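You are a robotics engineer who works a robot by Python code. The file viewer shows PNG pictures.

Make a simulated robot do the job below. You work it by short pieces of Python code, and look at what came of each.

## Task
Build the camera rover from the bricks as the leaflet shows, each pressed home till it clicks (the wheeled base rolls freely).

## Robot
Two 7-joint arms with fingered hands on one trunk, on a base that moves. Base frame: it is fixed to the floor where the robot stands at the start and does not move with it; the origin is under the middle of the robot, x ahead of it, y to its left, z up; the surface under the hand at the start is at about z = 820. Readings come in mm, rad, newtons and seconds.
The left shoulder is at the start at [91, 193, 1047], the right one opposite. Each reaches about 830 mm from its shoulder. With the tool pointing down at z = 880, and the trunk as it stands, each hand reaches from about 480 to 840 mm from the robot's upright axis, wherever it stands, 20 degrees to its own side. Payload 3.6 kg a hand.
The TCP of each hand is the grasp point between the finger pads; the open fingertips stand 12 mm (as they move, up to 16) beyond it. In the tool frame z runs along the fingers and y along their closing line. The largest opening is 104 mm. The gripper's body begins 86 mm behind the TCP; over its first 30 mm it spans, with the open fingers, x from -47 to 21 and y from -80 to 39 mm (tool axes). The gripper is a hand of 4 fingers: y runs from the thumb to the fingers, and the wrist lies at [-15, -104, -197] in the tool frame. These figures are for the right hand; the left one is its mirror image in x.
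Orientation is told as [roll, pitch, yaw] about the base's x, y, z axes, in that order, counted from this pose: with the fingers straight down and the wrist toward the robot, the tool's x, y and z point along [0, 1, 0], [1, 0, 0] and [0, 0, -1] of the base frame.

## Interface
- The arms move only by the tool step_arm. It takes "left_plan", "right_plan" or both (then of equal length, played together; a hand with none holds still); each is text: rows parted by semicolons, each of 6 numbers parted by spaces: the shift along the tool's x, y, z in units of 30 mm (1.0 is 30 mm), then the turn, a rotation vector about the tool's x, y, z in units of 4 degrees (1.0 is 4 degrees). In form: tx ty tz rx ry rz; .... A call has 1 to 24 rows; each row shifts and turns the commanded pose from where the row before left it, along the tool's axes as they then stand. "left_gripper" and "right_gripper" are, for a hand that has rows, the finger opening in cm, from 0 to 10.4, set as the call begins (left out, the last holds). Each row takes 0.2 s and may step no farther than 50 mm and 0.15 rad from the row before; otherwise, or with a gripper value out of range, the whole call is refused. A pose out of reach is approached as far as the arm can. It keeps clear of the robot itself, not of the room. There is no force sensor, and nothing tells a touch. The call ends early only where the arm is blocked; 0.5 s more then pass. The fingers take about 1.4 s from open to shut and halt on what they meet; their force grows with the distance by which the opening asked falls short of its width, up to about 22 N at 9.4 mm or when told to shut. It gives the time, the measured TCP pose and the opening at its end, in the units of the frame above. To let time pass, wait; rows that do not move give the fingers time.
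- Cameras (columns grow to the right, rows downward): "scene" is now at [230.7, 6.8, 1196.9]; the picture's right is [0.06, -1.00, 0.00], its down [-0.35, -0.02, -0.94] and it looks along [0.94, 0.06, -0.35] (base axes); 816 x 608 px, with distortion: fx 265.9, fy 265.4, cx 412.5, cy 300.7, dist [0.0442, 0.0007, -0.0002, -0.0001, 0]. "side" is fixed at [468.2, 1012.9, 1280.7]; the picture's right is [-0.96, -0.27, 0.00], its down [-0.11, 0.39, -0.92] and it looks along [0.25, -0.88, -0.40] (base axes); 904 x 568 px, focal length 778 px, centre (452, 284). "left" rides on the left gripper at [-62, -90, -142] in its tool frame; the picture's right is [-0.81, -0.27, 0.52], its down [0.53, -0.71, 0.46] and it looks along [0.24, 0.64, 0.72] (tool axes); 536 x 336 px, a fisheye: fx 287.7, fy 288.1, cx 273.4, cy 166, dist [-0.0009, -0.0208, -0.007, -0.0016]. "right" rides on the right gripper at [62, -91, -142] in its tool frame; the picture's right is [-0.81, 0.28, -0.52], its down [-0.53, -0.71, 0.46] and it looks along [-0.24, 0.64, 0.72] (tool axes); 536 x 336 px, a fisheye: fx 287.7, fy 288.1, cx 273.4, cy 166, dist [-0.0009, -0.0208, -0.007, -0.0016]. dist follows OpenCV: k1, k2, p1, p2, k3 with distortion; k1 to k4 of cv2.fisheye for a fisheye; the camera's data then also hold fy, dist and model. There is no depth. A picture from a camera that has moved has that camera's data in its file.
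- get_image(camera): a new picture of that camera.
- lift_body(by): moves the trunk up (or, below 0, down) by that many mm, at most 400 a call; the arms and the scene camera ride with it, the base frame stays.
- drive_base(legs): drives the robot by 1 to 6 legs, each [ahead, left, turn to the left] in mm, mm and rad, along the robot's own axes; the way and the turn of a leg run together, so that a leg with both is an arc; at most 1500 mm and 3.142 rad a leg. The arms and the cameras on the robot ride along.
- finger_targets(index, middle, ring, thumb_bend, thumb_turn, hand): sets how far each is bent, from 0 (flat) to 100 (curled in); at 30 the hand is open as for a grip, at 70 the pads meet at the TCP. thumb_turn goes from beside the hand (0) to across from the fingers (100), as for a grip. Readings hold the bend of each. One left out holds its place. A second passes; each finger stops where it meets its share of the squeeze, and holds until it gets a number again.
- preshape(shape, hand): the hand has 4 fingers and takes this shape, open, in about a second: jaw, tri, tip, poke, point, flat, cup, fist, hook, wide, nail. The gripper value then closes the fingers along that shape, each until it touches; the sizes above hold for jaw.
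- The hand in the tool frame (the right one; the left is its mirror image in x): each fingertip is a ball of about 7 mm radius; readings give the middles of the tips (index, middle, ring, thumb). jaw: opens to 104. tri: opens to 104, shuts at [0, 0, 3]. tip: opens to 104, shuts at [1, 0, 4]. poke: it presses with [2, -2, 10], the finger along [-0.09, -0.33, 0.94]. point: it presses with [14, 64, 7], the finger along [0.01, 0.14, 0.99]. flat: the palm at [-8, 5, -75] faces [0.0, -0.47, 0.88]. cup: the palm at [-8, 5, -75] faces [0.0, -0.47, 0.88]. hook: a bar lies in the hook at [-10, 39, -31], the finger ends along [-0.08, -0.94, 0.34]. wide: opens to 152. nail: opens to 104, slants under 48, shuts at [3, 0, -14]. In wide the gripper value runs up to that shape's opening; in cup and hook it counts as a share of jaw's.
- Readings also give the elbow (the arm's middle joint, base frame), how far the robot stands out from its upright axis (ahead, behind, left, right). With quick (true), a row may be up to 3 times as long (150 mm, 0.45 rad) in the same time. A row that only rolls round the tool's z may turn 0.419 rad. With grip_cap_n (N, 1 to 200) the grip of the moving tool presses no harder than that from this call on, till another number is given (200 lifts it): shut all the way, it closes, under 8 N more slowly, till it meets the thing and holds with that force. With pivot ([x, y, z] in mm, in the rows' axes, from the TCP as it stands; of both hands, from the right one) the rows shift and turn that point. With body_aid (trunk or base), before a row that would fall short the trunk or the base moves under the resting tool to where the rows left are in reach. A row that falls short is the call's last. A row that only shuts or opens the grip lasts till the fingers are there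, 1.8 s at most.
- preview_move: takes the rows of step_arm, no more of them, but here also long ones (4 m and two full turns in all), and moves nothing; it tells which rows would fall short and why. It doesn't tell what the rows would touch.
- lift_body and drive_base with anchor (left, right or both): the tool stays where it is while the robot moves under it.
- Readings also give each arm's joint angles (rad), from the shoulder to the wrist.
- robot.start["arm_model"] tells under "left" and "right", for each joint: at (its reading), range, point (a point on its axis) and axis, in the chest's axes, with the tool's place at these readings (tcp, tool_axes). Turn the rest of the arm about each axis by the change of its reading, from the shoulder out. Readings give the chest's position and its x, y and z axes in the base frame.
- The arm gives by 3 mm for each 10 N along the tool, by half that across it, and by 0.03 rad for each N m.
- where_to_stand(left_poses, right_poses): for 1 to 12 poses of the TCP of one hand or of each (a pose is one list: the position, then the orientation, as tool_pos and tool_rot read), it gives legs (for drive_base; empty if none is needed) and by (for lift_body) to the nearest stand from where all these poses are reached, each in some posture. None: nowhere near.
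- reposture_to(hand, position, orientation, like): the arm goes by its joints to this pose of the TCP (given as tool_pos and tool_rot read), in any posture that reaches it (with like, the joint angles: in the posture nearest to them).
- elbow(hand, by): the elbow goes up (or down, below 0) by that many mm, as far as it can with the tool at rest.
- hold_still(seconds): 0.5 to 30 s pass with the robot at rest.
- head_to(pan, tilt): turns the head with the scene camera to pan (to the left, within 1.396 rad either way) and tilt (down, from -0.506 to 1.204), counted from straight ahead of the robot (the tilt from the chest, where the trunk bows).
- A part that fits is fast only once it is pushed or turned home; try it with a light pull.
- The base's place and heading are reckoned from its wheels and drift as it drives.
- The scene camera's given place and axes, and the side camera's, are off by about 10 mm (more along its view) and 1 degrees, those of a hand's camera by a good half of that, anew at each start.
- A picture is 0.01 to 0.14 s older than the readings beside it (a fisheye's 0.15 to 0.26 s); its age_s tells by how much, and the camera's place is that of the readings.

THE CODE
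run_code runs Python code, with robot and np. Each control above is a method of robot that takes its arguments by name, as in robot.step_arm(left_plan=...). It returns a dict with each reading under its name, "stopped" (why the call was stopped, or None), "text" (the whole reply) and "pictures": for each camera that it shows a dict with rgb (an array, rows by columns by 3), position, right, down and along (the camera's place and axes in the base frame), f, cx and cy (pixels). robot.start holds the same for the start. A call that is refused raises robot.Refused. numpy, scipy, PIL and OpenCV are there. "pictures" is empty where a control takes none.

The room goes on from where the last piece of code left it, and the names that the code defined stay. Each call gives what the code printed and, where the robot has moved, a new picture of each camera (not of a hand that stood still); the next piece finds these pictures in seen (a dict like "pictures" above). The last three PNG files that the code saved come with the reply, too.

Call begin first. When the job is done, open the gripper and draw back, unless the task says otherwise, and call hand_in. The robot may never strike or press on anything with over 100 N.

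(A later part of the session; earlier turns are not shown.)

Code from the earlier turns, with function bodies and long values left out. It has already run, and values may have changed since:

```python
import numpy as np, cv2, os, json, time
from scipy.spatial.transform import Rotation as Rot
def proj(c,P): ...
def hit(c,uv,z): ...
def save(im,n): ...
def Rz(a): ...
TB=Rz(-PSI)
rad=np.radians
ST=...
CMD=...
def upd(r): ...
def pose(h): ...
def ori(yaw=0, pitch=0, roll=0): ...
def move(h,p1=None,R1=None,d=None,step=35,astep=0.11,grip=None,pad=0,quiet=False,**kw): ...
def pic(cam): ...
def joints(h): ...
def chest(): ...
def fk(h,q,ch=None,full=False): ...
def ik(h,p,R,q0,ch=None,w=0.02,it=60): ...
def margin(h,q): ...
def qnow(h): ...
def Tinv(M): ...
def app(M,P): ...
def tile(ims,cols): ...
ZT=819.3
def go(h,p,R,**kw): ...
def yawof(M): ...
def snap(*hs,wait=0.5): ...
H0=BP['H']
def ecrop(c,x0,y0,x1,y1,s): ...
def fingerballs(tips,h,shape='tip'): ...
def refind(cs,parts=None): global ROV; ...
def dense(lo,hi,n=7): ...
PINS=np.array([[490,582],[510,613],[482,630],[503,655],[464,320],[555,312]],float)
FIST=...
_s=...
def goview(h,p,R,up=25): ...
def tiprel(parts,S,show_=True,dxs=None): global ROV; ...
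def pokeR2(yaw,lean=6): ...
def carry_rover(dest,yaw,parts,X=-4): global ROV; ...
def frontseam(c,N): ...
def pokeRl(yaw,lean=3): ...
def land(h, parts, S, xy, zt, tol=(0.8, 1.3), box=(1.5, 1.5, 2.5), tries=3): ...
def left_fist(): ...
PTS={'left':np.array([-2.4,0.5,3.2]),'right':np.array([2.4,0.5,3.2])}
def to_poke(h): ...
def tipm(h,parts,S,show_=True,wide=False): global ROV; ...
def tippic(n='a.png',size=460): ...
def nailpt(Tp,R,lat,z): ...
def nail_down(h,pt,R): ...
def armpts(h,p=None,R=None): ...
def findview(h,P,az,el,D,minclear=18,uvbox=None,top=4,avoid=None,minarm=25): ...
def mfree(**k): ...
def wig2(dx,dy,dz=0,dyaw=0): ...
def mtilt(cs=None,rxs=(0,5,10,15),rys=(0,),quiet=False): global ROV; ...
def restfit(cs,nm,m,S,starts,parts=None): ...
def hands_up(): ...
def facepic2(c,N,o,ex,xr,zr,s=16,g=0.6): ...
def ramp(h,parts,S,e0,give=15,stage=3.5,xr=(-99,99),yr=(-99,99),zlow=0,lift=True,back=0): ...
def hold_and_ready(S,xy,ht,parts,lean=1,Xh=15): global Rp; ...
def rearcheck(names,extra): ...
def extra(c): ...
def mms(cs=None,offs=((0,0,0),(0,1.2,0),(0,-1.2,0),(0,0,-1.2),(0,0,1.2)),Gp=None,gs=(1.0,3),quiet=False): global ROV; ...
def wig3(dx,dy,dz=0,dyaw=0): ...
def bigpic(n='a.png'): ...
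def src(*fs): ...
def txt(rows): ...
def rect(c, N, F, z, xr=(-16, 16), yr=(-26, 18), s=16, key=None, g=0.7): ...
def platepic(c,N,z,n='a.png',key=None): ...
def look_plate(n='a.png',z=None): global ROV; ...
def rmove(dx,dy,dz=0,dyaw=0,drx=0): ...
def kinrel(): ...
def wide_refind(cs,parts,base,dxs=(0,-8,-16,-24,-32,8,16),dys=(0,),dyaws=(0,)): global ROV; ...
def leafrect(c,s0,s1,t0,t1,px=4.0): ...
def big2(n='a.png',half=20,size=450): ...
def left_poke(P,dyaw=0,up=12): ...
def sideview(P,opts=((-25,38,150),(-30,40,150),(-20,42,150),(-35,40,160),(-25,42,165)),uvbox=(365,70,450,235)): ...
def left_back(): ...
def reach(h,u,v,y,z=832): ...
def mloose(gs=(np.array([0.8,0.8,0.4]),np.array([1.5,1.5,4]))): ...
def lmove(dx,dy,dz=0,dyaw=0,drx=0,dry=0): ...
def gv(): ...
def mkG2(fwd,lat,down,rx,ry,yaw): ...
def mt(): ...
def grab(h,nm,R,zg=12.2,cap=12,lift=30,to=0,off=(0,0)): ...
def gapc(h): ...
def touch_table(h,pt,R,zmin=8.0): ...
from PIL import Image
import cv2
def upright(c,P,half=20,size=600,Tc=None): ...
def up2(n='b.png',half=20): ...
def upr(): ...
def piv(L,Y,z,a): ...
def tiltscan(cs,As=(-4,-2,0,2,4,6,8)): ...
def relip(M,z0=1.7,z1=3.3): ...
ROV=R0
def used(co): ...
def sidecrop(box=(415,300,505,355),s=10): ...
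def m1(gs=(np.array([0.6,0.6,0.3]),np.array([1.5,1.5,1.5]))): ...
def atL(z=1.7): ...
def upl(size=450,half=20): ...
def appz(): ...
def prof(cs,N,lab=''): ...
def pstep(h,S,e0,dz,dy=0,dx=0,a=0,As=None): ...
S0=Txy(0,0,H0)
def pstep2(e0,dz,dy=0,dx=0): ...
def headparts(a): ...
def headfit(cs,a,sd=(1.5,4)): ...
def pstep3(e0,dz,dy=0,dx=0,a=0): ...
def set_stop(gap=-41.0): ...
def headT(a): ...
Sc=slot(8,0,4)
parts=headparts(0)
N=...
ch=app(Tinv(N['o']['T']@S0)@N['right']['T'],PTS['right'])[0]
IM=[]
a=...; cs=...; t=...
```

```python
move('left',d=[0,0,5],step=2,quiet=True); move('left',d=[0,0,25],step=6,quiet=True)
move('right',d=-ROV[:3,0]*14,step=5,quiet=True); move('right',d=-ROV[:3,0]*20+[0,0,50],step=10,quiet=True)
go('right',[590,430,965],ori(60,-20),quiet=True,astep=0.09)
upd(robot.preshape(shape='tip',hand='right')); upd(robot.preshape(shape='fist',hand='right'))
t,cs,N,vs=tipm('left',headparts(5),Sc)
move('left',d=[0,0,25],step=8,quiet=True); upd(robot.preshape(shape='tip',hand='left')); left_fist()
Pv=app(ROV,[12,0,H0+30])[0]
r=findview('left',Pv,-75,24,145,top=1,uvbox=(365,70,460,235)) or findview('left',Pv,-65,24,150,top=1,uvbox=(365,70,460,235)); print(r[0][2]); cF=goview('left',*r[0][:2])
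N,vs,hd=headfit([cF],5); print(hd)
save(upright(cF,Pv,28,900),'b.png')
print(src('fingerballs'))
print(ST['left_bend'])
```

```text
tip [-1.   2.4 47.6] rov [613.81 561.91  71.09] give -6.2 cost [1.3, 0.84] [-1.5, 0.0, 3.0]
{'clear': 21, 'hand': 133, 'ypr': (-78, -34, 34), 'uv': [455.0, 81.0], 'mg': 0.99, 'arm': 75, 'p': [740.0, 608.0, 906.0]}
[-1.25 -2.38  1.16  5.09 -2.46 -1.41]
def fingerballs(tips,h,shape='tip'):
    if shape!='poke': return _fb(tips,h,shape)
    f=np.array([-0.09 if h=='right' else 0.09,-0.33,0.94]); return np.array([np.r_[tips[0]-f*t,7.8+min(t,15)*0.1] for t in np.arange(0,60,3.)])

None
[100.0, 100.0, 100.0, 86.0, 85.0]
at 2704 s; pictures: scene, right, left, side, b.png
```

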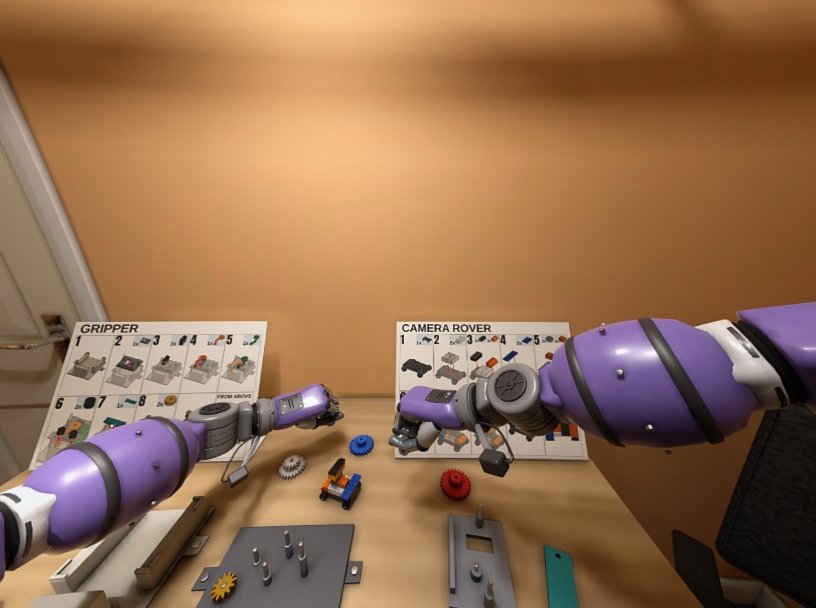

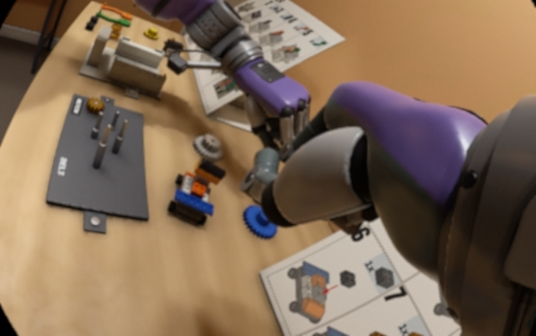

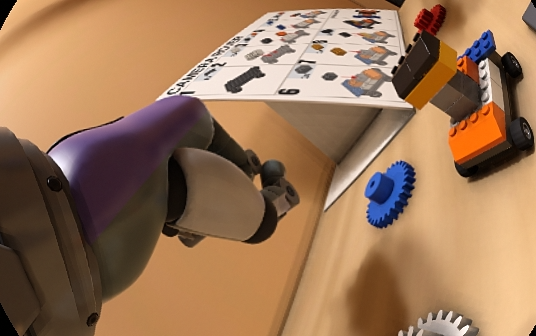

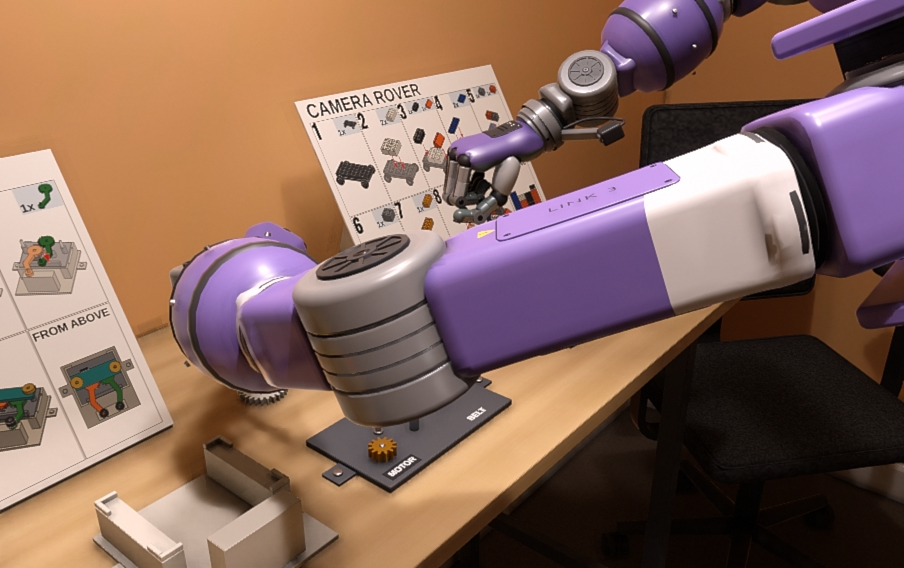

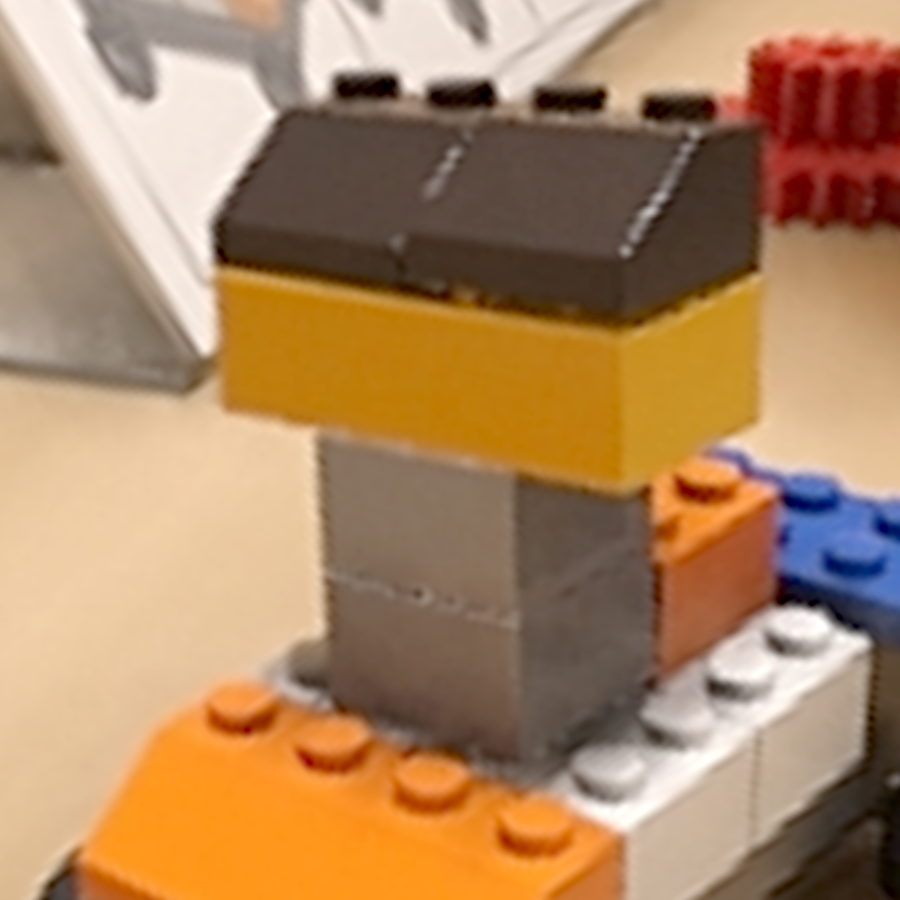

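```python
print(TB@np.array(ST['left_elbow']))
move('left',d=[-10,0,50],step=10,quiet=True); go('left',[640,680,985],ori(-25,-15),quiet=True,astep=0.09)
go('right',[560,400,985],ori(72,-28),quiet=True,astep=0.09)
upd(robot.preshape(shape='flat',hand='right')); upd(robot.hold_still(seconds=0.5)); print(ST['right_fingertips'],ST['right_bend'])
cs=snap('left','right')
Image.fromarray(cs[1]['rgb']).resize((1072,672),Image.LANCZOS).save('b.png')
im=robot.get_image(camera='scene')['pictures']['scene']['rgb']; Image.fromarray(im[340:520,330:570]).resize((1080,810),Image.LANCZOS).save('a.png')
```

```text
[ 329.938  812.343 1069.3  ]
[[11.0, 96.0, -24.7], [-11.2, 106.3, -18.5], [-33.1, 98.1, -24.1], [39.9, 57.0, -47.1]] [0.0, 0.0, 0.0, 32.0, 0.0]
at 2711 s; pictures: scene, right, left, side, b.png, a.png
```

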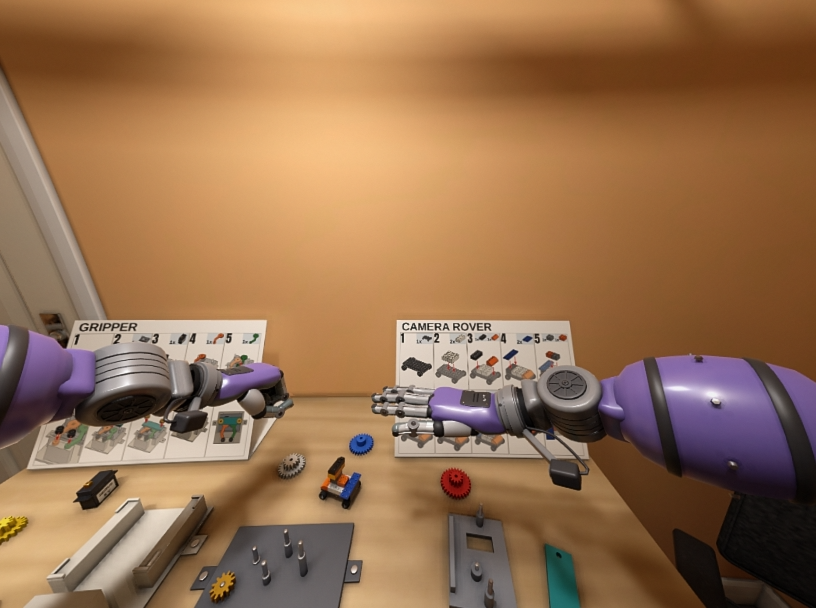

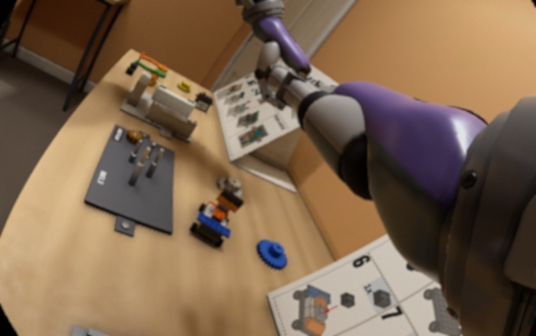

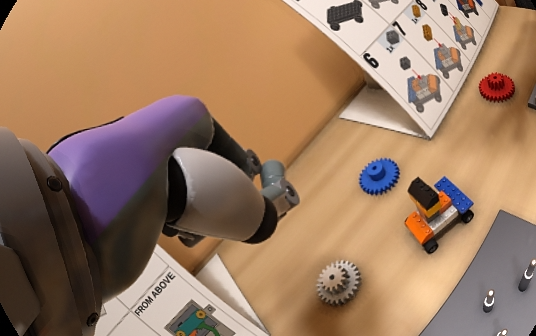

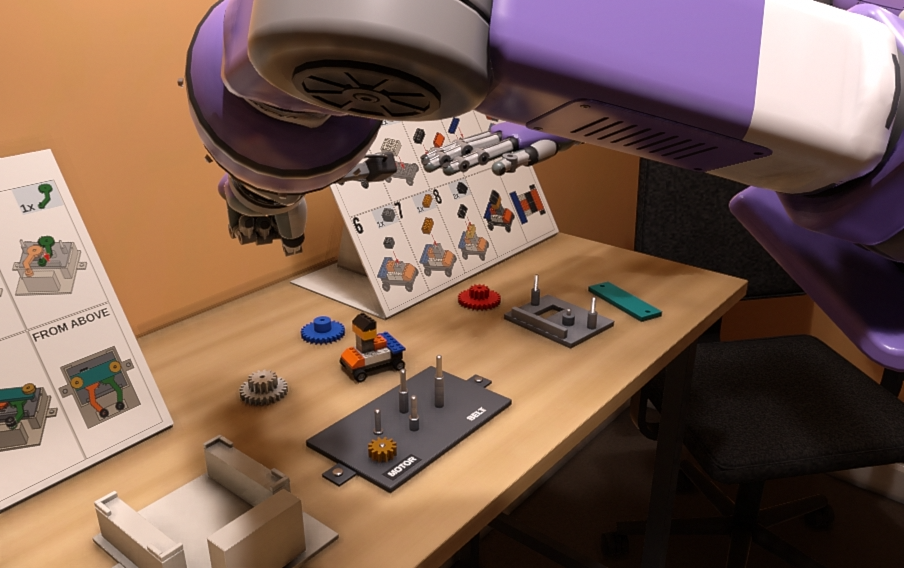

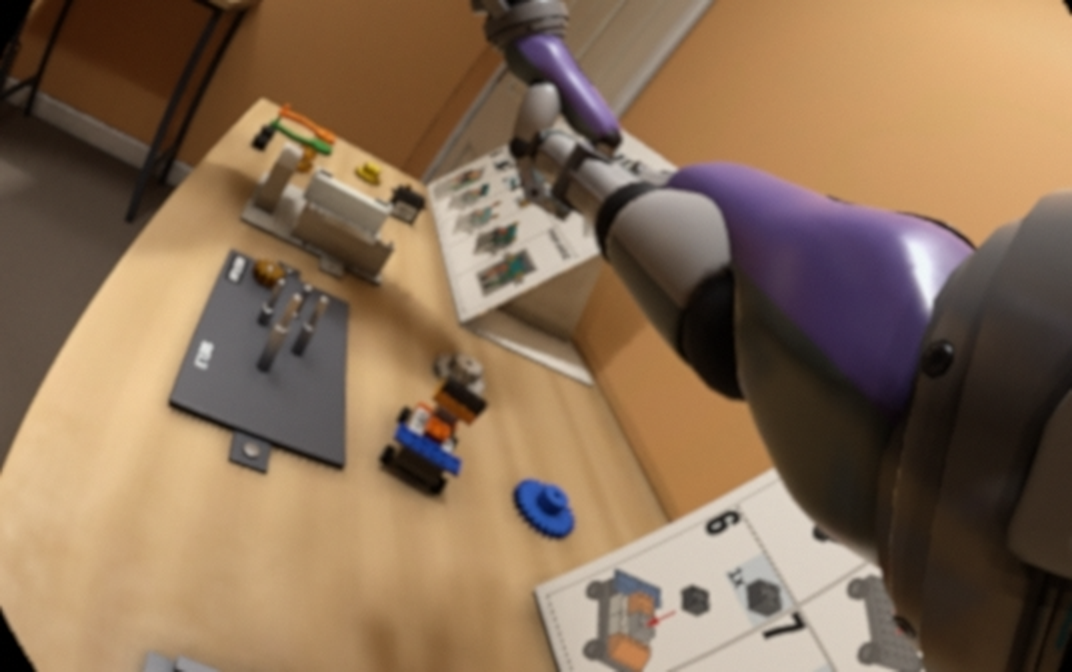

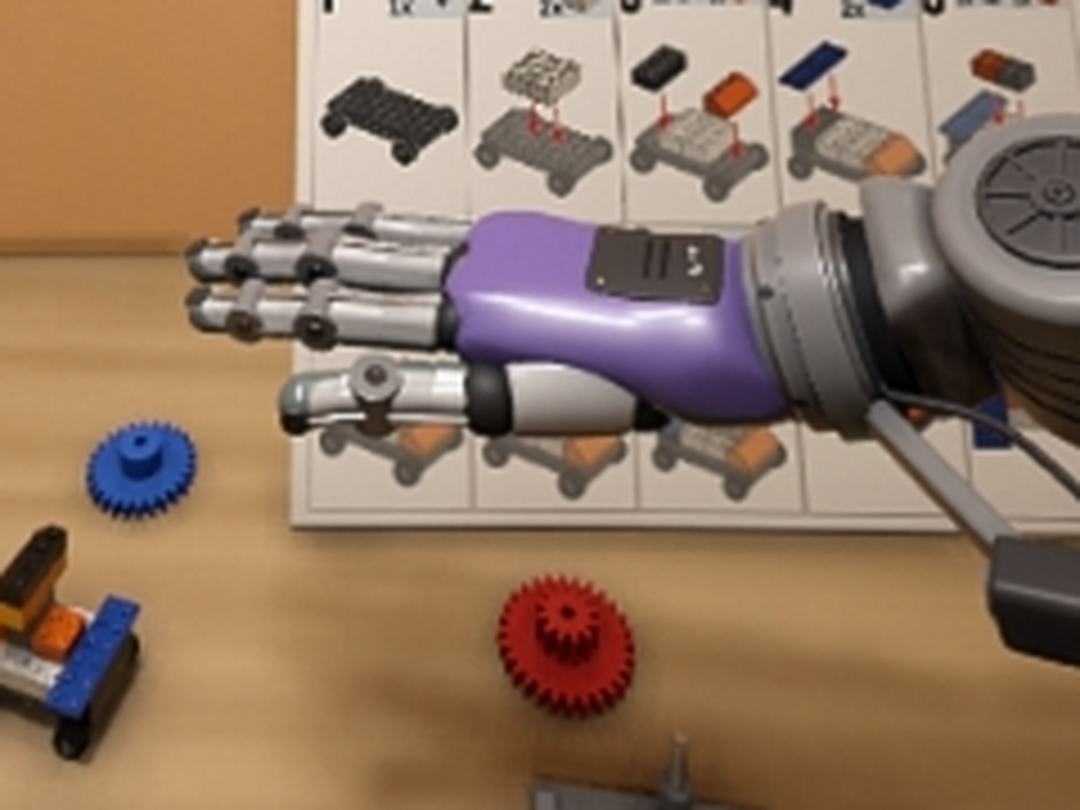

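```python
PALM=np.array([-8,5,-75.]); p0,Ra=CMD['right']; p0=p0.copy(); Ra=Ra.copy(); pc=p0+Ra@PALM; fwd=Rz(rad(72))@[1,0,0]
def rolled(a):
    Q=Rot.from_rotvec(fwd*rad(a)).as_matrix(); R_=Q@Ra; return pc-R_@PALM,R_
for a in (100,-100): print(a,(rolled(a)[1]@[0,-0.47,0.88]).round(2))
sg=1 if (rolled(100)[1]@[0,-0.47,0.88])[0]<0 else -1
joints('right')
q=qnow('right')
for a in (35,70,105):
    q,e=ik('right',*rolled(sg*a),q,chest()); print(a,e,margin('right',q),q.round(2))
```

```text
100 [-0.93  0.3   0.17]
-100 [ 0.93 -0.31  0.17]
right [ 2.239  0.852 -2.012  1.841 -0.394  0.302  1.887] elbow [ 330.   19. 1197.]
35 8.302970291107212e-06 0.5891808734014121 [ 2.18  0.81 -1.98  1.67 -0.11  0.65  2.15]
70 6.197960625268766e-06 0.5478062691354251 [ 2.11  0.77 -1.99  1.56  0.17  0.9   2.45]
105 8.137348135633787e-06 0.21769880562620614 [ 2.04  0.75 -2.    1.52  0.44  1.04  2.78]
at 2711 s; pictures: none, as the robot has not moved
```

```python
for a in (50,100):
    go('right',*rolled(a),quiet=True,astep=0.1)
upd(robot.hold_still(seconds=0.5)); c=pic('scene')
Pc=c; u=proj(c,pc)[0]; print(u)
save(ecrop(c,u[0]-75,u[1]-50,u[0]+55,u[1]+45,8),'a.png')
for az,el_,D in ((-18,10,200),(-25,15,200),(-18,20,200),(-35,15,220)):
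    r=findview('left',pc,az,el_,D,top=1,uvbox=(365,70,460,235),avoid=np.vstack([armpts('right'),pose('right')[0]+dense([-47,0,-60],[49,113,-12],5)@pose('right')[1].T])); print(az,el_,D,[x[2] for x in r])
```

```text
[454.012 418.235]
-18 10 200 [{'clear': 26, 'hand': 33, 'ypr': (-46, -40, 64), 'uv': [446.0, 77.0], 'mg': 0.03, 'arm': 127, 'p': [537.0, 485.0, 1143.0]}]
-25 15 200 [{'clear': 19, 'hand': 26, 'ypr': (-54, -34, 64), 'uv': [445.0, 78.0], 'mg': 0.07, 'arm': 132, 'p': [558.0, 478.0, 1152.0]}]
-18 20 200 [{'clear': 24, 'hand': 31, 'ypr': (-46, -34, 58), 'uv': [454.0, 100.0], 'mg': 0.12, 'arm': 129, 'p': [554.0, 471.0, 1155.0]}]
-35 15 220 [{'clear': 27, 'hand': 34, 'ypr': (-54, -40, 52), 'uv': [452.0, 82.0], 'mg': 0.03, 'arm': 160, 'p': [565.0, 503.0, 1140.0]}]
at 2716 s; pictures: scene, right, side, a.png
```

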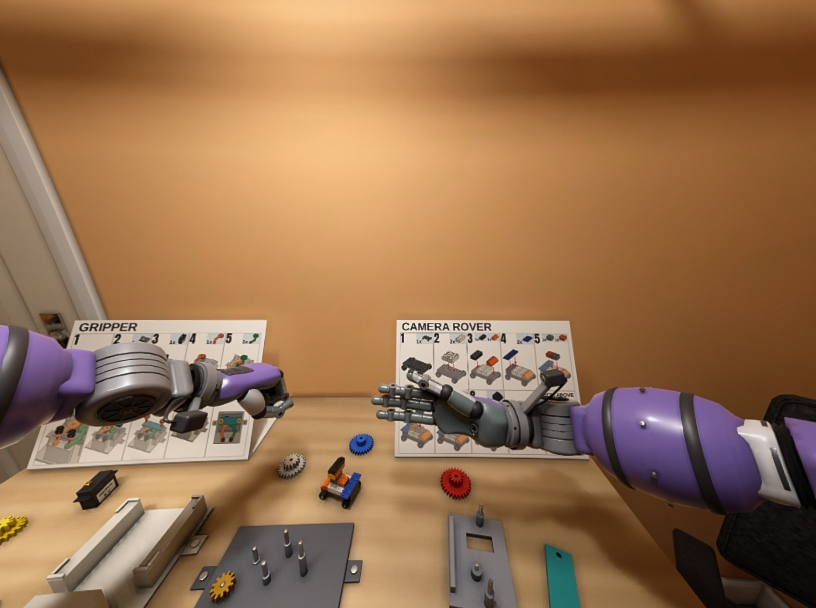

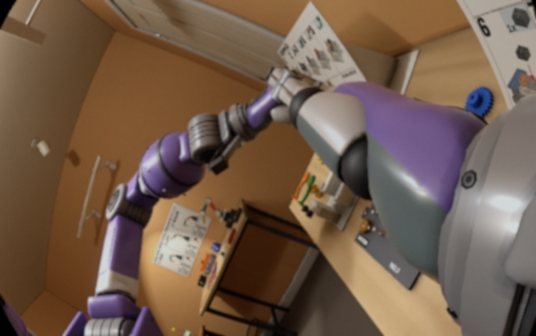

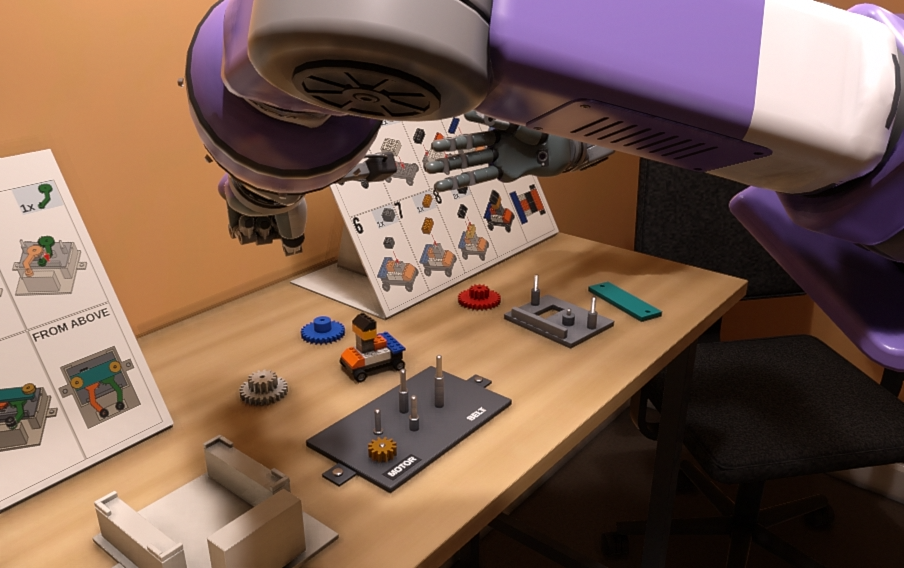

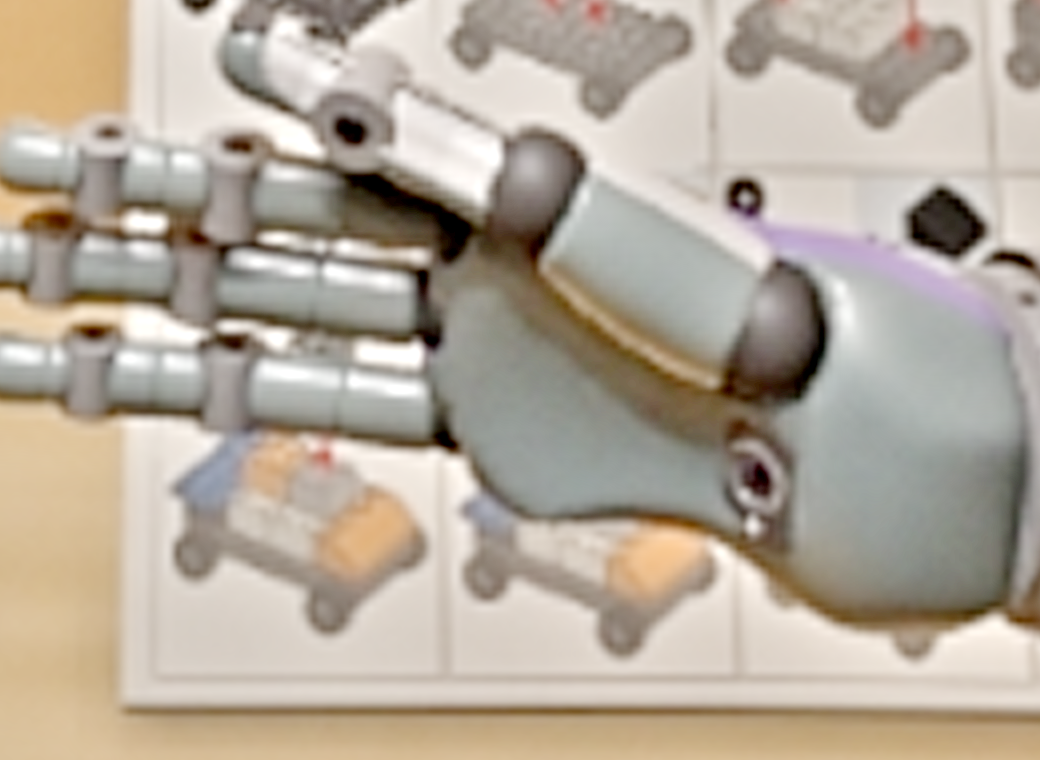

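```python
def handplane(c,o,e1,e2,r1,r2,s=8,grid=True):
    p_,R_=pose('right'); a=np.arange(r1[0],r1[1],1/s); b=np.arange(r2[0],r2[1],1/s); A_,B_=np.meshgrid(a,b)
    Pt=np.array(o)+A_.reshape(-1,1)*e1+B_.reshape(-1,1)*e2; uv=proj(c,p_+Pt@R_.T).astype(np.float32).reshape(len(b),len(a),2)
    im=cv2.remap(c['rgb'],uv[...,0],uv[...,1],cv2.INTER_CUBIC).astype(float); im=(255*np.clip(im/np.percentile(im,99),0,1)**0.7).astype(np.uint8)
    if grid:
        for x in np.arange(np.ceil(r1[0]/10)*10,r1[1],10): im[::6,int((x-r1[0])*s)]=(255,0,0) if x==0 else (0,255,255)
        for y in np.arange(np.ceil(r2[0]/10)*10,r2[1],10): im[int((y-r2[0])*s),::6]=(255,0,0) if y==0 else (0,255,255)
    for f in ST['right_fingertips']:
        q=np.array(f)-o; cv2.circle(im,(int((q@e1-r1[0])*s),int((q@e2-r2[0])*s)),7*s,(255,255,0),1)
    return im
es=np.array([0,0.883,0.469]); en=np.array([0,-0.469,0.883]); ex=np.array([1.,0,0])
go('right',*rolled(112),quiet=True,astep=0.1); upd(robot.hold_still(seconds=0.5)); c=pic('scene')
v=np.array(c['position'])-pc; v/=np.linalg.norm(v); print('view in tool (x,s,n)',(pose('right')[1].T@v)@np.array([ex,es,en]).T)
save(handplane(c,np.array([0,5,-75.]),-es,-ex,(-130,10),(-50,50)),'a.png')
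go('right',*rolled(60),quiet=True,astep=0.1); go('right',*rolled(22),quiet=True,astep=0.1)
upd(robot.finger_targets(thumb_bend=30,thumb_turn=100,hand='right')); upd(robot.hold_still(seconds=0.5)); c=pic('scene')
print('view in tool (x,s,n)',(pose('right')[1].T@v)@np.array([ex,es,en]).T,ST['right_fingertips'])
save(handplane(c,np.array([5,5,-75.]),-es,en,(-130,10),(-35,35)),'b.png')
```

```text
view in tool (x,s,n) [ 0.318 -0.089  0.944]
view in tool (x,s,n) [ 0.946 -0.091 -0.311] [[11.8, 96.8, -25.4], [-11.2, 106.3, -18.5], [-33.1, 98.1, -24.1], [65.6, 38.8, -42.7]]
at 2723 s; pictures: scene, right, side, a.png, b.png
```

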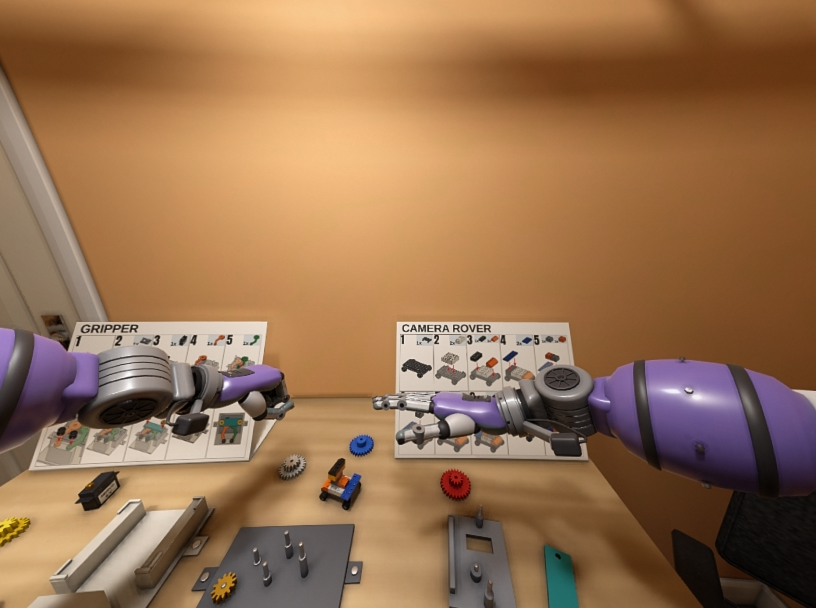

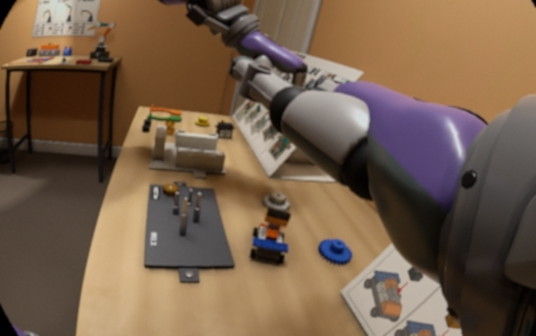

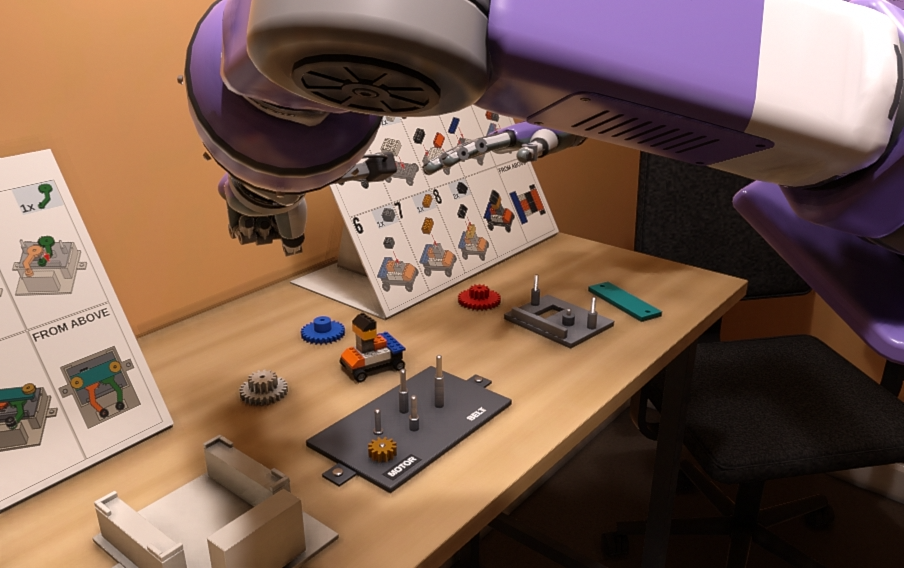

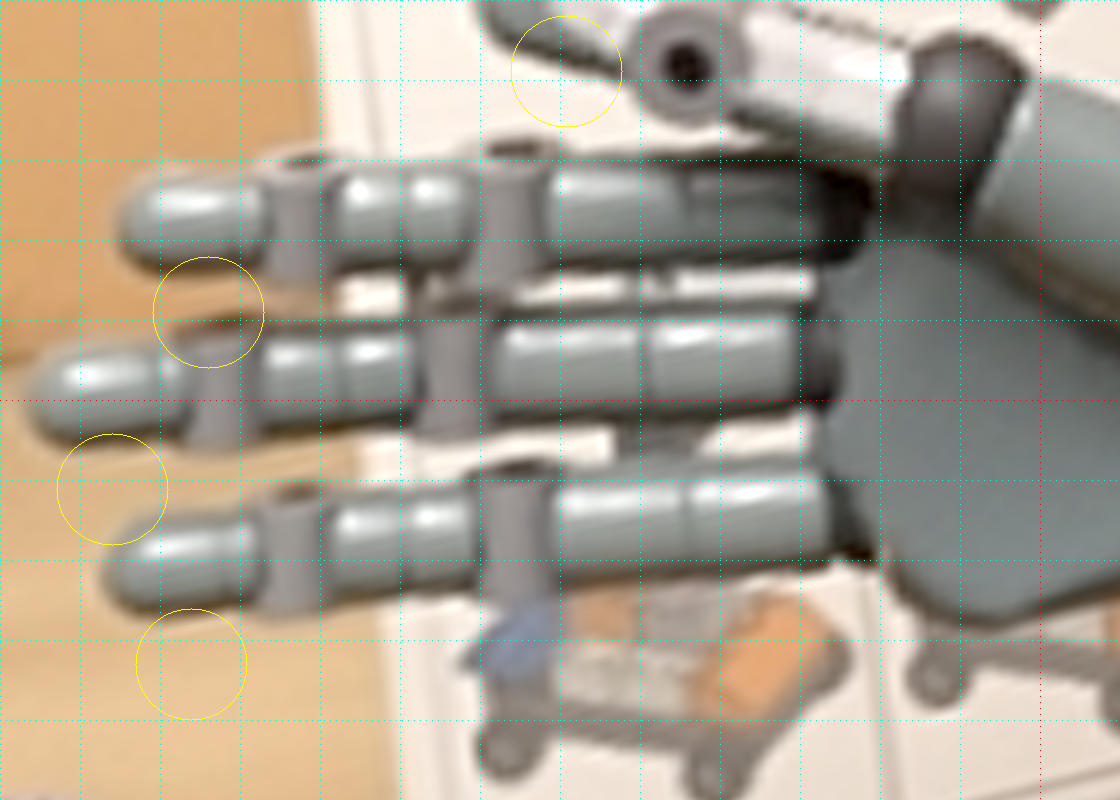

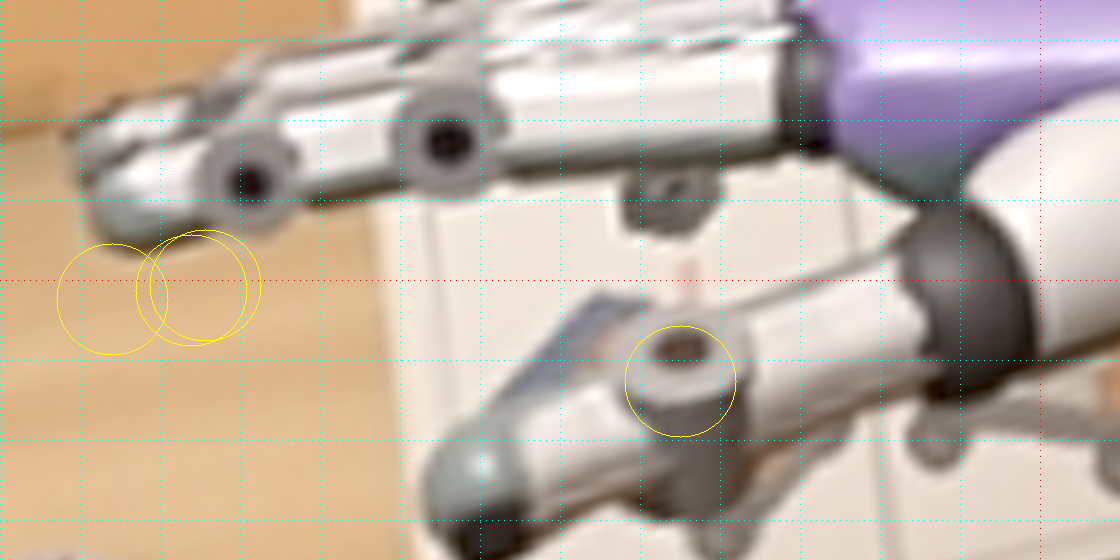

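```python
go('right',*rolled(0),quiet=True,astep=0.1); upd(robot.preshape(shape='flat',hand='right'))
CP=np.array([-19.3,5,-75.])+42*es-3.4*en; print(CP)
Rf=ori(yawof(ROV),-30); tgt=app(ROV,[5,0,H0+49.7])[0]
q=qnow('right'); ch=chest()
for dz in (80,40,0,-18):
    p=tgt+[0,0,dz]-Rf@CP; q,e=ik('right',p,Rf,q,ch); pts=fk('right',q,ch,True)[2]; w=p+Rf@[-15,-104,-197]; cam=p+Rf@[62,-91,-142]
    print(dz,e.round(4),round(margin('right',q),2),q.round(2),'wrist',w.round(),'elbow',pts[3].round(),'cam',cam.round())
print(PINS)
c=pic('side')
for uv in [(536,274),(536,303),(594,297),(594,327)]: print(uv,hit(c,uv,ZT+6))
print(ROV[:3,3],yawof(ROV))
```

```text
[-19.3    43.681 -58.304]
80 0.0 0.7 [ 1.89  0.35 -1.86  1.42 -0.44  0.12  1.86] wrist [ 547.  381. 1012.] elbow [ 403.  153. 1117.] cam [487. 443. 971.]
40 0.0001 0.73 [ 1.76  0.33 -1.79  1.34 -0.48  0.16  1.78] wrist [547. 381. 972.] elbow [ 395.  160. 1080.] cam [487. 443. 931.]
0 0.0 0.7 [ 1.63  0.3  -1.7   1.23 -0.52  0.21  1.68] wrist [547. 381. 932.] elbow [ 383.  170. 1044.] cam [487. 443. 891.]
-18 0.0 0.68 [ 1.57  0.28 -1.66  1.17 -0.53  0.24  1.64] wrist [547. 381. 914.] elbow [ 377.  177. 1028.] cam [487. 443. 873.]
[[490. 582.]
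 [510. 613.]
 [482. 630.]
 [503. 655.]
 [464. 320.]
 [555. 312.]]
(536, 274) [[612.564 202.576 825.3  ]]
(536, 303) [[554.983 288.68  825.3  ]]
(594, 297) [[503.087 220.202 825.3  ]]
(594, 327) [[455.818 302.318 825.3  ]]
[613.81 561.91 819.3 ] 71.09
at 2725 s; pictures: scene, right, side
```

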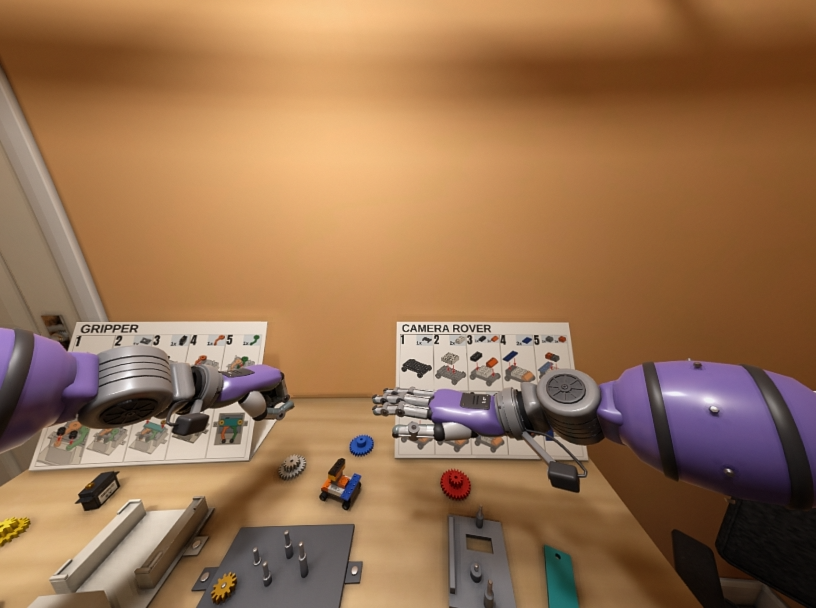

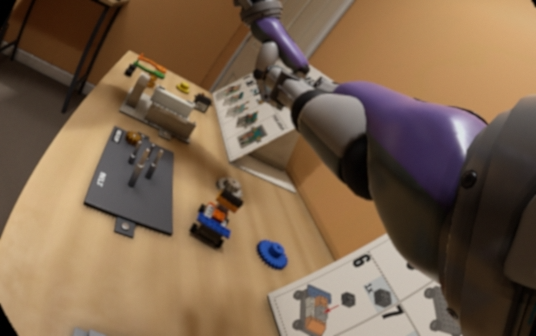

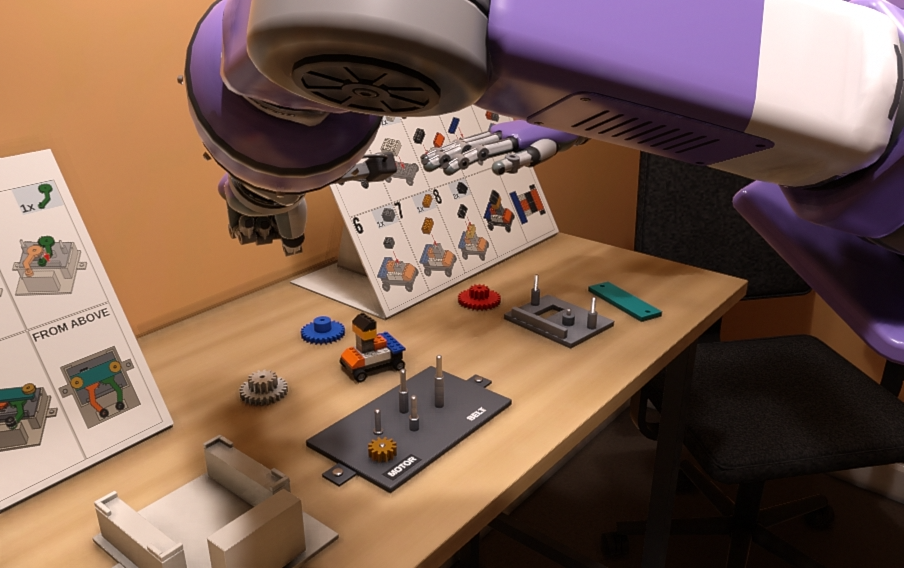

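```python
p=tgt-Rf@CP
slab=np.array([np.array([x,5,-75.])+s_*es+n_*en for x in np.arange(-42,51,8.) for s_ in np.arange(-40,124,8.) for n_ in(-22,-8,8) if not(x>22 and s_>70)])
def avoid_flat(p,R_):
    w=p+R_@[-15,-104,-197]; elb=np.array([383,170,1044.]); F=FIST['right']; F=F[F[:,2]<-75]
    return np.vstack([p+slab@R_.T,p+F@R_.T]+[q_+60*_s for q_ in np.linspace(w,elb,6)[1:]])
av=np.vstack([avoid_flat(p,Rf),avoid_flat(p+[0,0,30],Rf)])
Pv=app(ROV,[8,0,H0+32])[0]; VW={}
for az,el_,D in ((-40,16,190),(-40,20,200),(-55,16,200),(-55,20,220),(-70,16,220),(-70,20,240),(-25,16,200),(-25,20,200),(-85,18,240)):
    r=findview('left',Pv,az,el_,D,top=1,uvbox=(365,60,480,255),avoid=av); print(az,el_,D,[x[2] for x in r])
    if r: VW[(az,el_)]=r[0]
```

```text
-40 16 190 []
-40 20 200 [{'clear': 29, 'hand': 40, 'ypr': (-38, -40, 34), 'uv': [475.0, 68.0], 'mg': 0.65, 'arm': 84, 'p': [654.0, 719.0, 931.0]}]
-55 16 200 [{'clear': 33, 'hand': 43, 'ypr': (-78, -40, 64), 'uv': [480.0, 60.0], 'mg': 0.41, 'arm': 76, 'p': [677.0, 687.0, 977.0]}]
-55 20 220 [{'clear': 40, 'hand': 47, 'ypr': (-54, -40, 34), 'uv': [473.0, 72.0], 'mg': 0.92, 'arm': 91, 'p': [680.0, 716.0, 937.0]}]
-70 16 220 [{'clear': 18, 'hand': 31, 'ypr': (-78, -40, 40), 'uv': [448.0, 75.0], 'mg': 0.65, 'arm': 79, 'p': [707.0, 684.0, 934.0]}]
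-70 20 240 [{'clear': 30, 'hand': 63, 'ypr': (-78, -40, 46), 'uv': [480.0, 65.0], 'mg': 0.88, 'arm': 102, 'p': [707.0, 709.0, 967.0]}]
-25 16 200 []
-25 20 200 [{'clear': 26, 'hand': 33, 'ypr': (-14, -40, 22), 'uv': [473.0, 80.0], 'mg': 0.46, 'arm': 77, 'p': [611.0, 725.0, 911.0]}]
-85 18 240 []
at 2725 s; pictures: none, as the robot has not moved
```

```python
r=findview('left',Pv,-66,17,220,top=1,uvbox=(365,60,465,255),avoid=av) or [VW[(-70,16)]]; print(r[0][2])
c=goview('left',*r[0][:2]); HZ=0.3; refind([c],headparts(5))
Rf=ori(yawof(ROV),-30); tgt=app(ROV,[3.5,-2.5,H0+49.7])[0]; fw=ROV[:3,0]
go('right',tgt+[0,0,70]-fw*70-Rf@CP,Rf,step=20,quiet=True); go('right',tgt+[0,0,40]-fw*25-Rf@CP,Rf,step=12,quiet=True)
e=pose('right')[0]-CMD['right'][0]; print(e)
go('right',tgt+[0,0,25]-Rf@CP-e,Rf,step=8,quiet=True); joints('right'); print(TB@np.array(ST['right_elbow']))
_fb0=fingerballs
def fingerballs(tips,h,shape='tip'):
    if shape!='flat': return _fb0(tips,h,shape)
    out=[]
    for f,x0 in zip(tips[:3],(9.5,-8.6,-28.7)):
        a=np.array([x0,5,-75.])+25*es-11.5*en
        out+=[np.r_[a+(np.array(f)-a)*k,8.5] for k in np.linspace(0,1,22)]
    a=np.array([12,5,-75.])-30*es+6*en; out+=[np.r_[a+(np.array(tips[3])-a)*k,13-4*k] for k in np.linspace(0,1,22)]
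    out+=[np.r_[np.array([x,5,-75.])+s_*es-14*en,15] for x in(-20,-8,4) for s_ in np.arange(-60,16,8.)]
    return np.array(out)
cs=snap('left','right')
Image.fromarray(cs[1]['rgb']).resize((1072,672),Image.LANCZOS).save('a.png'); save(upright(cs[0],app(ROV,[8,0,H0+45])[0],50,900),'b.png')
```

```text
{'clear': 29, 'hand': 36, 'ypr': (-78, -40, 46), 'uv': [459.0, 75.0], 'mg': 1.19, 'arm': 84, 'p': [698.0, 689.0, 949.0]}
rover [615.41 561.41  71.64] [1.46, 1.46, 1.46, 2.05, 1.46]
[-8.775  6.54  -4.567]
right [ 1.74   0.33  -1.763  1.295 -0.445  0.206  1.712] elbow [ 397.  163. 1065.]
[ 397.491  162.949 1065.3  ]
at 2734 s; pictures: scene, right, left, side, a.png, b.png
```

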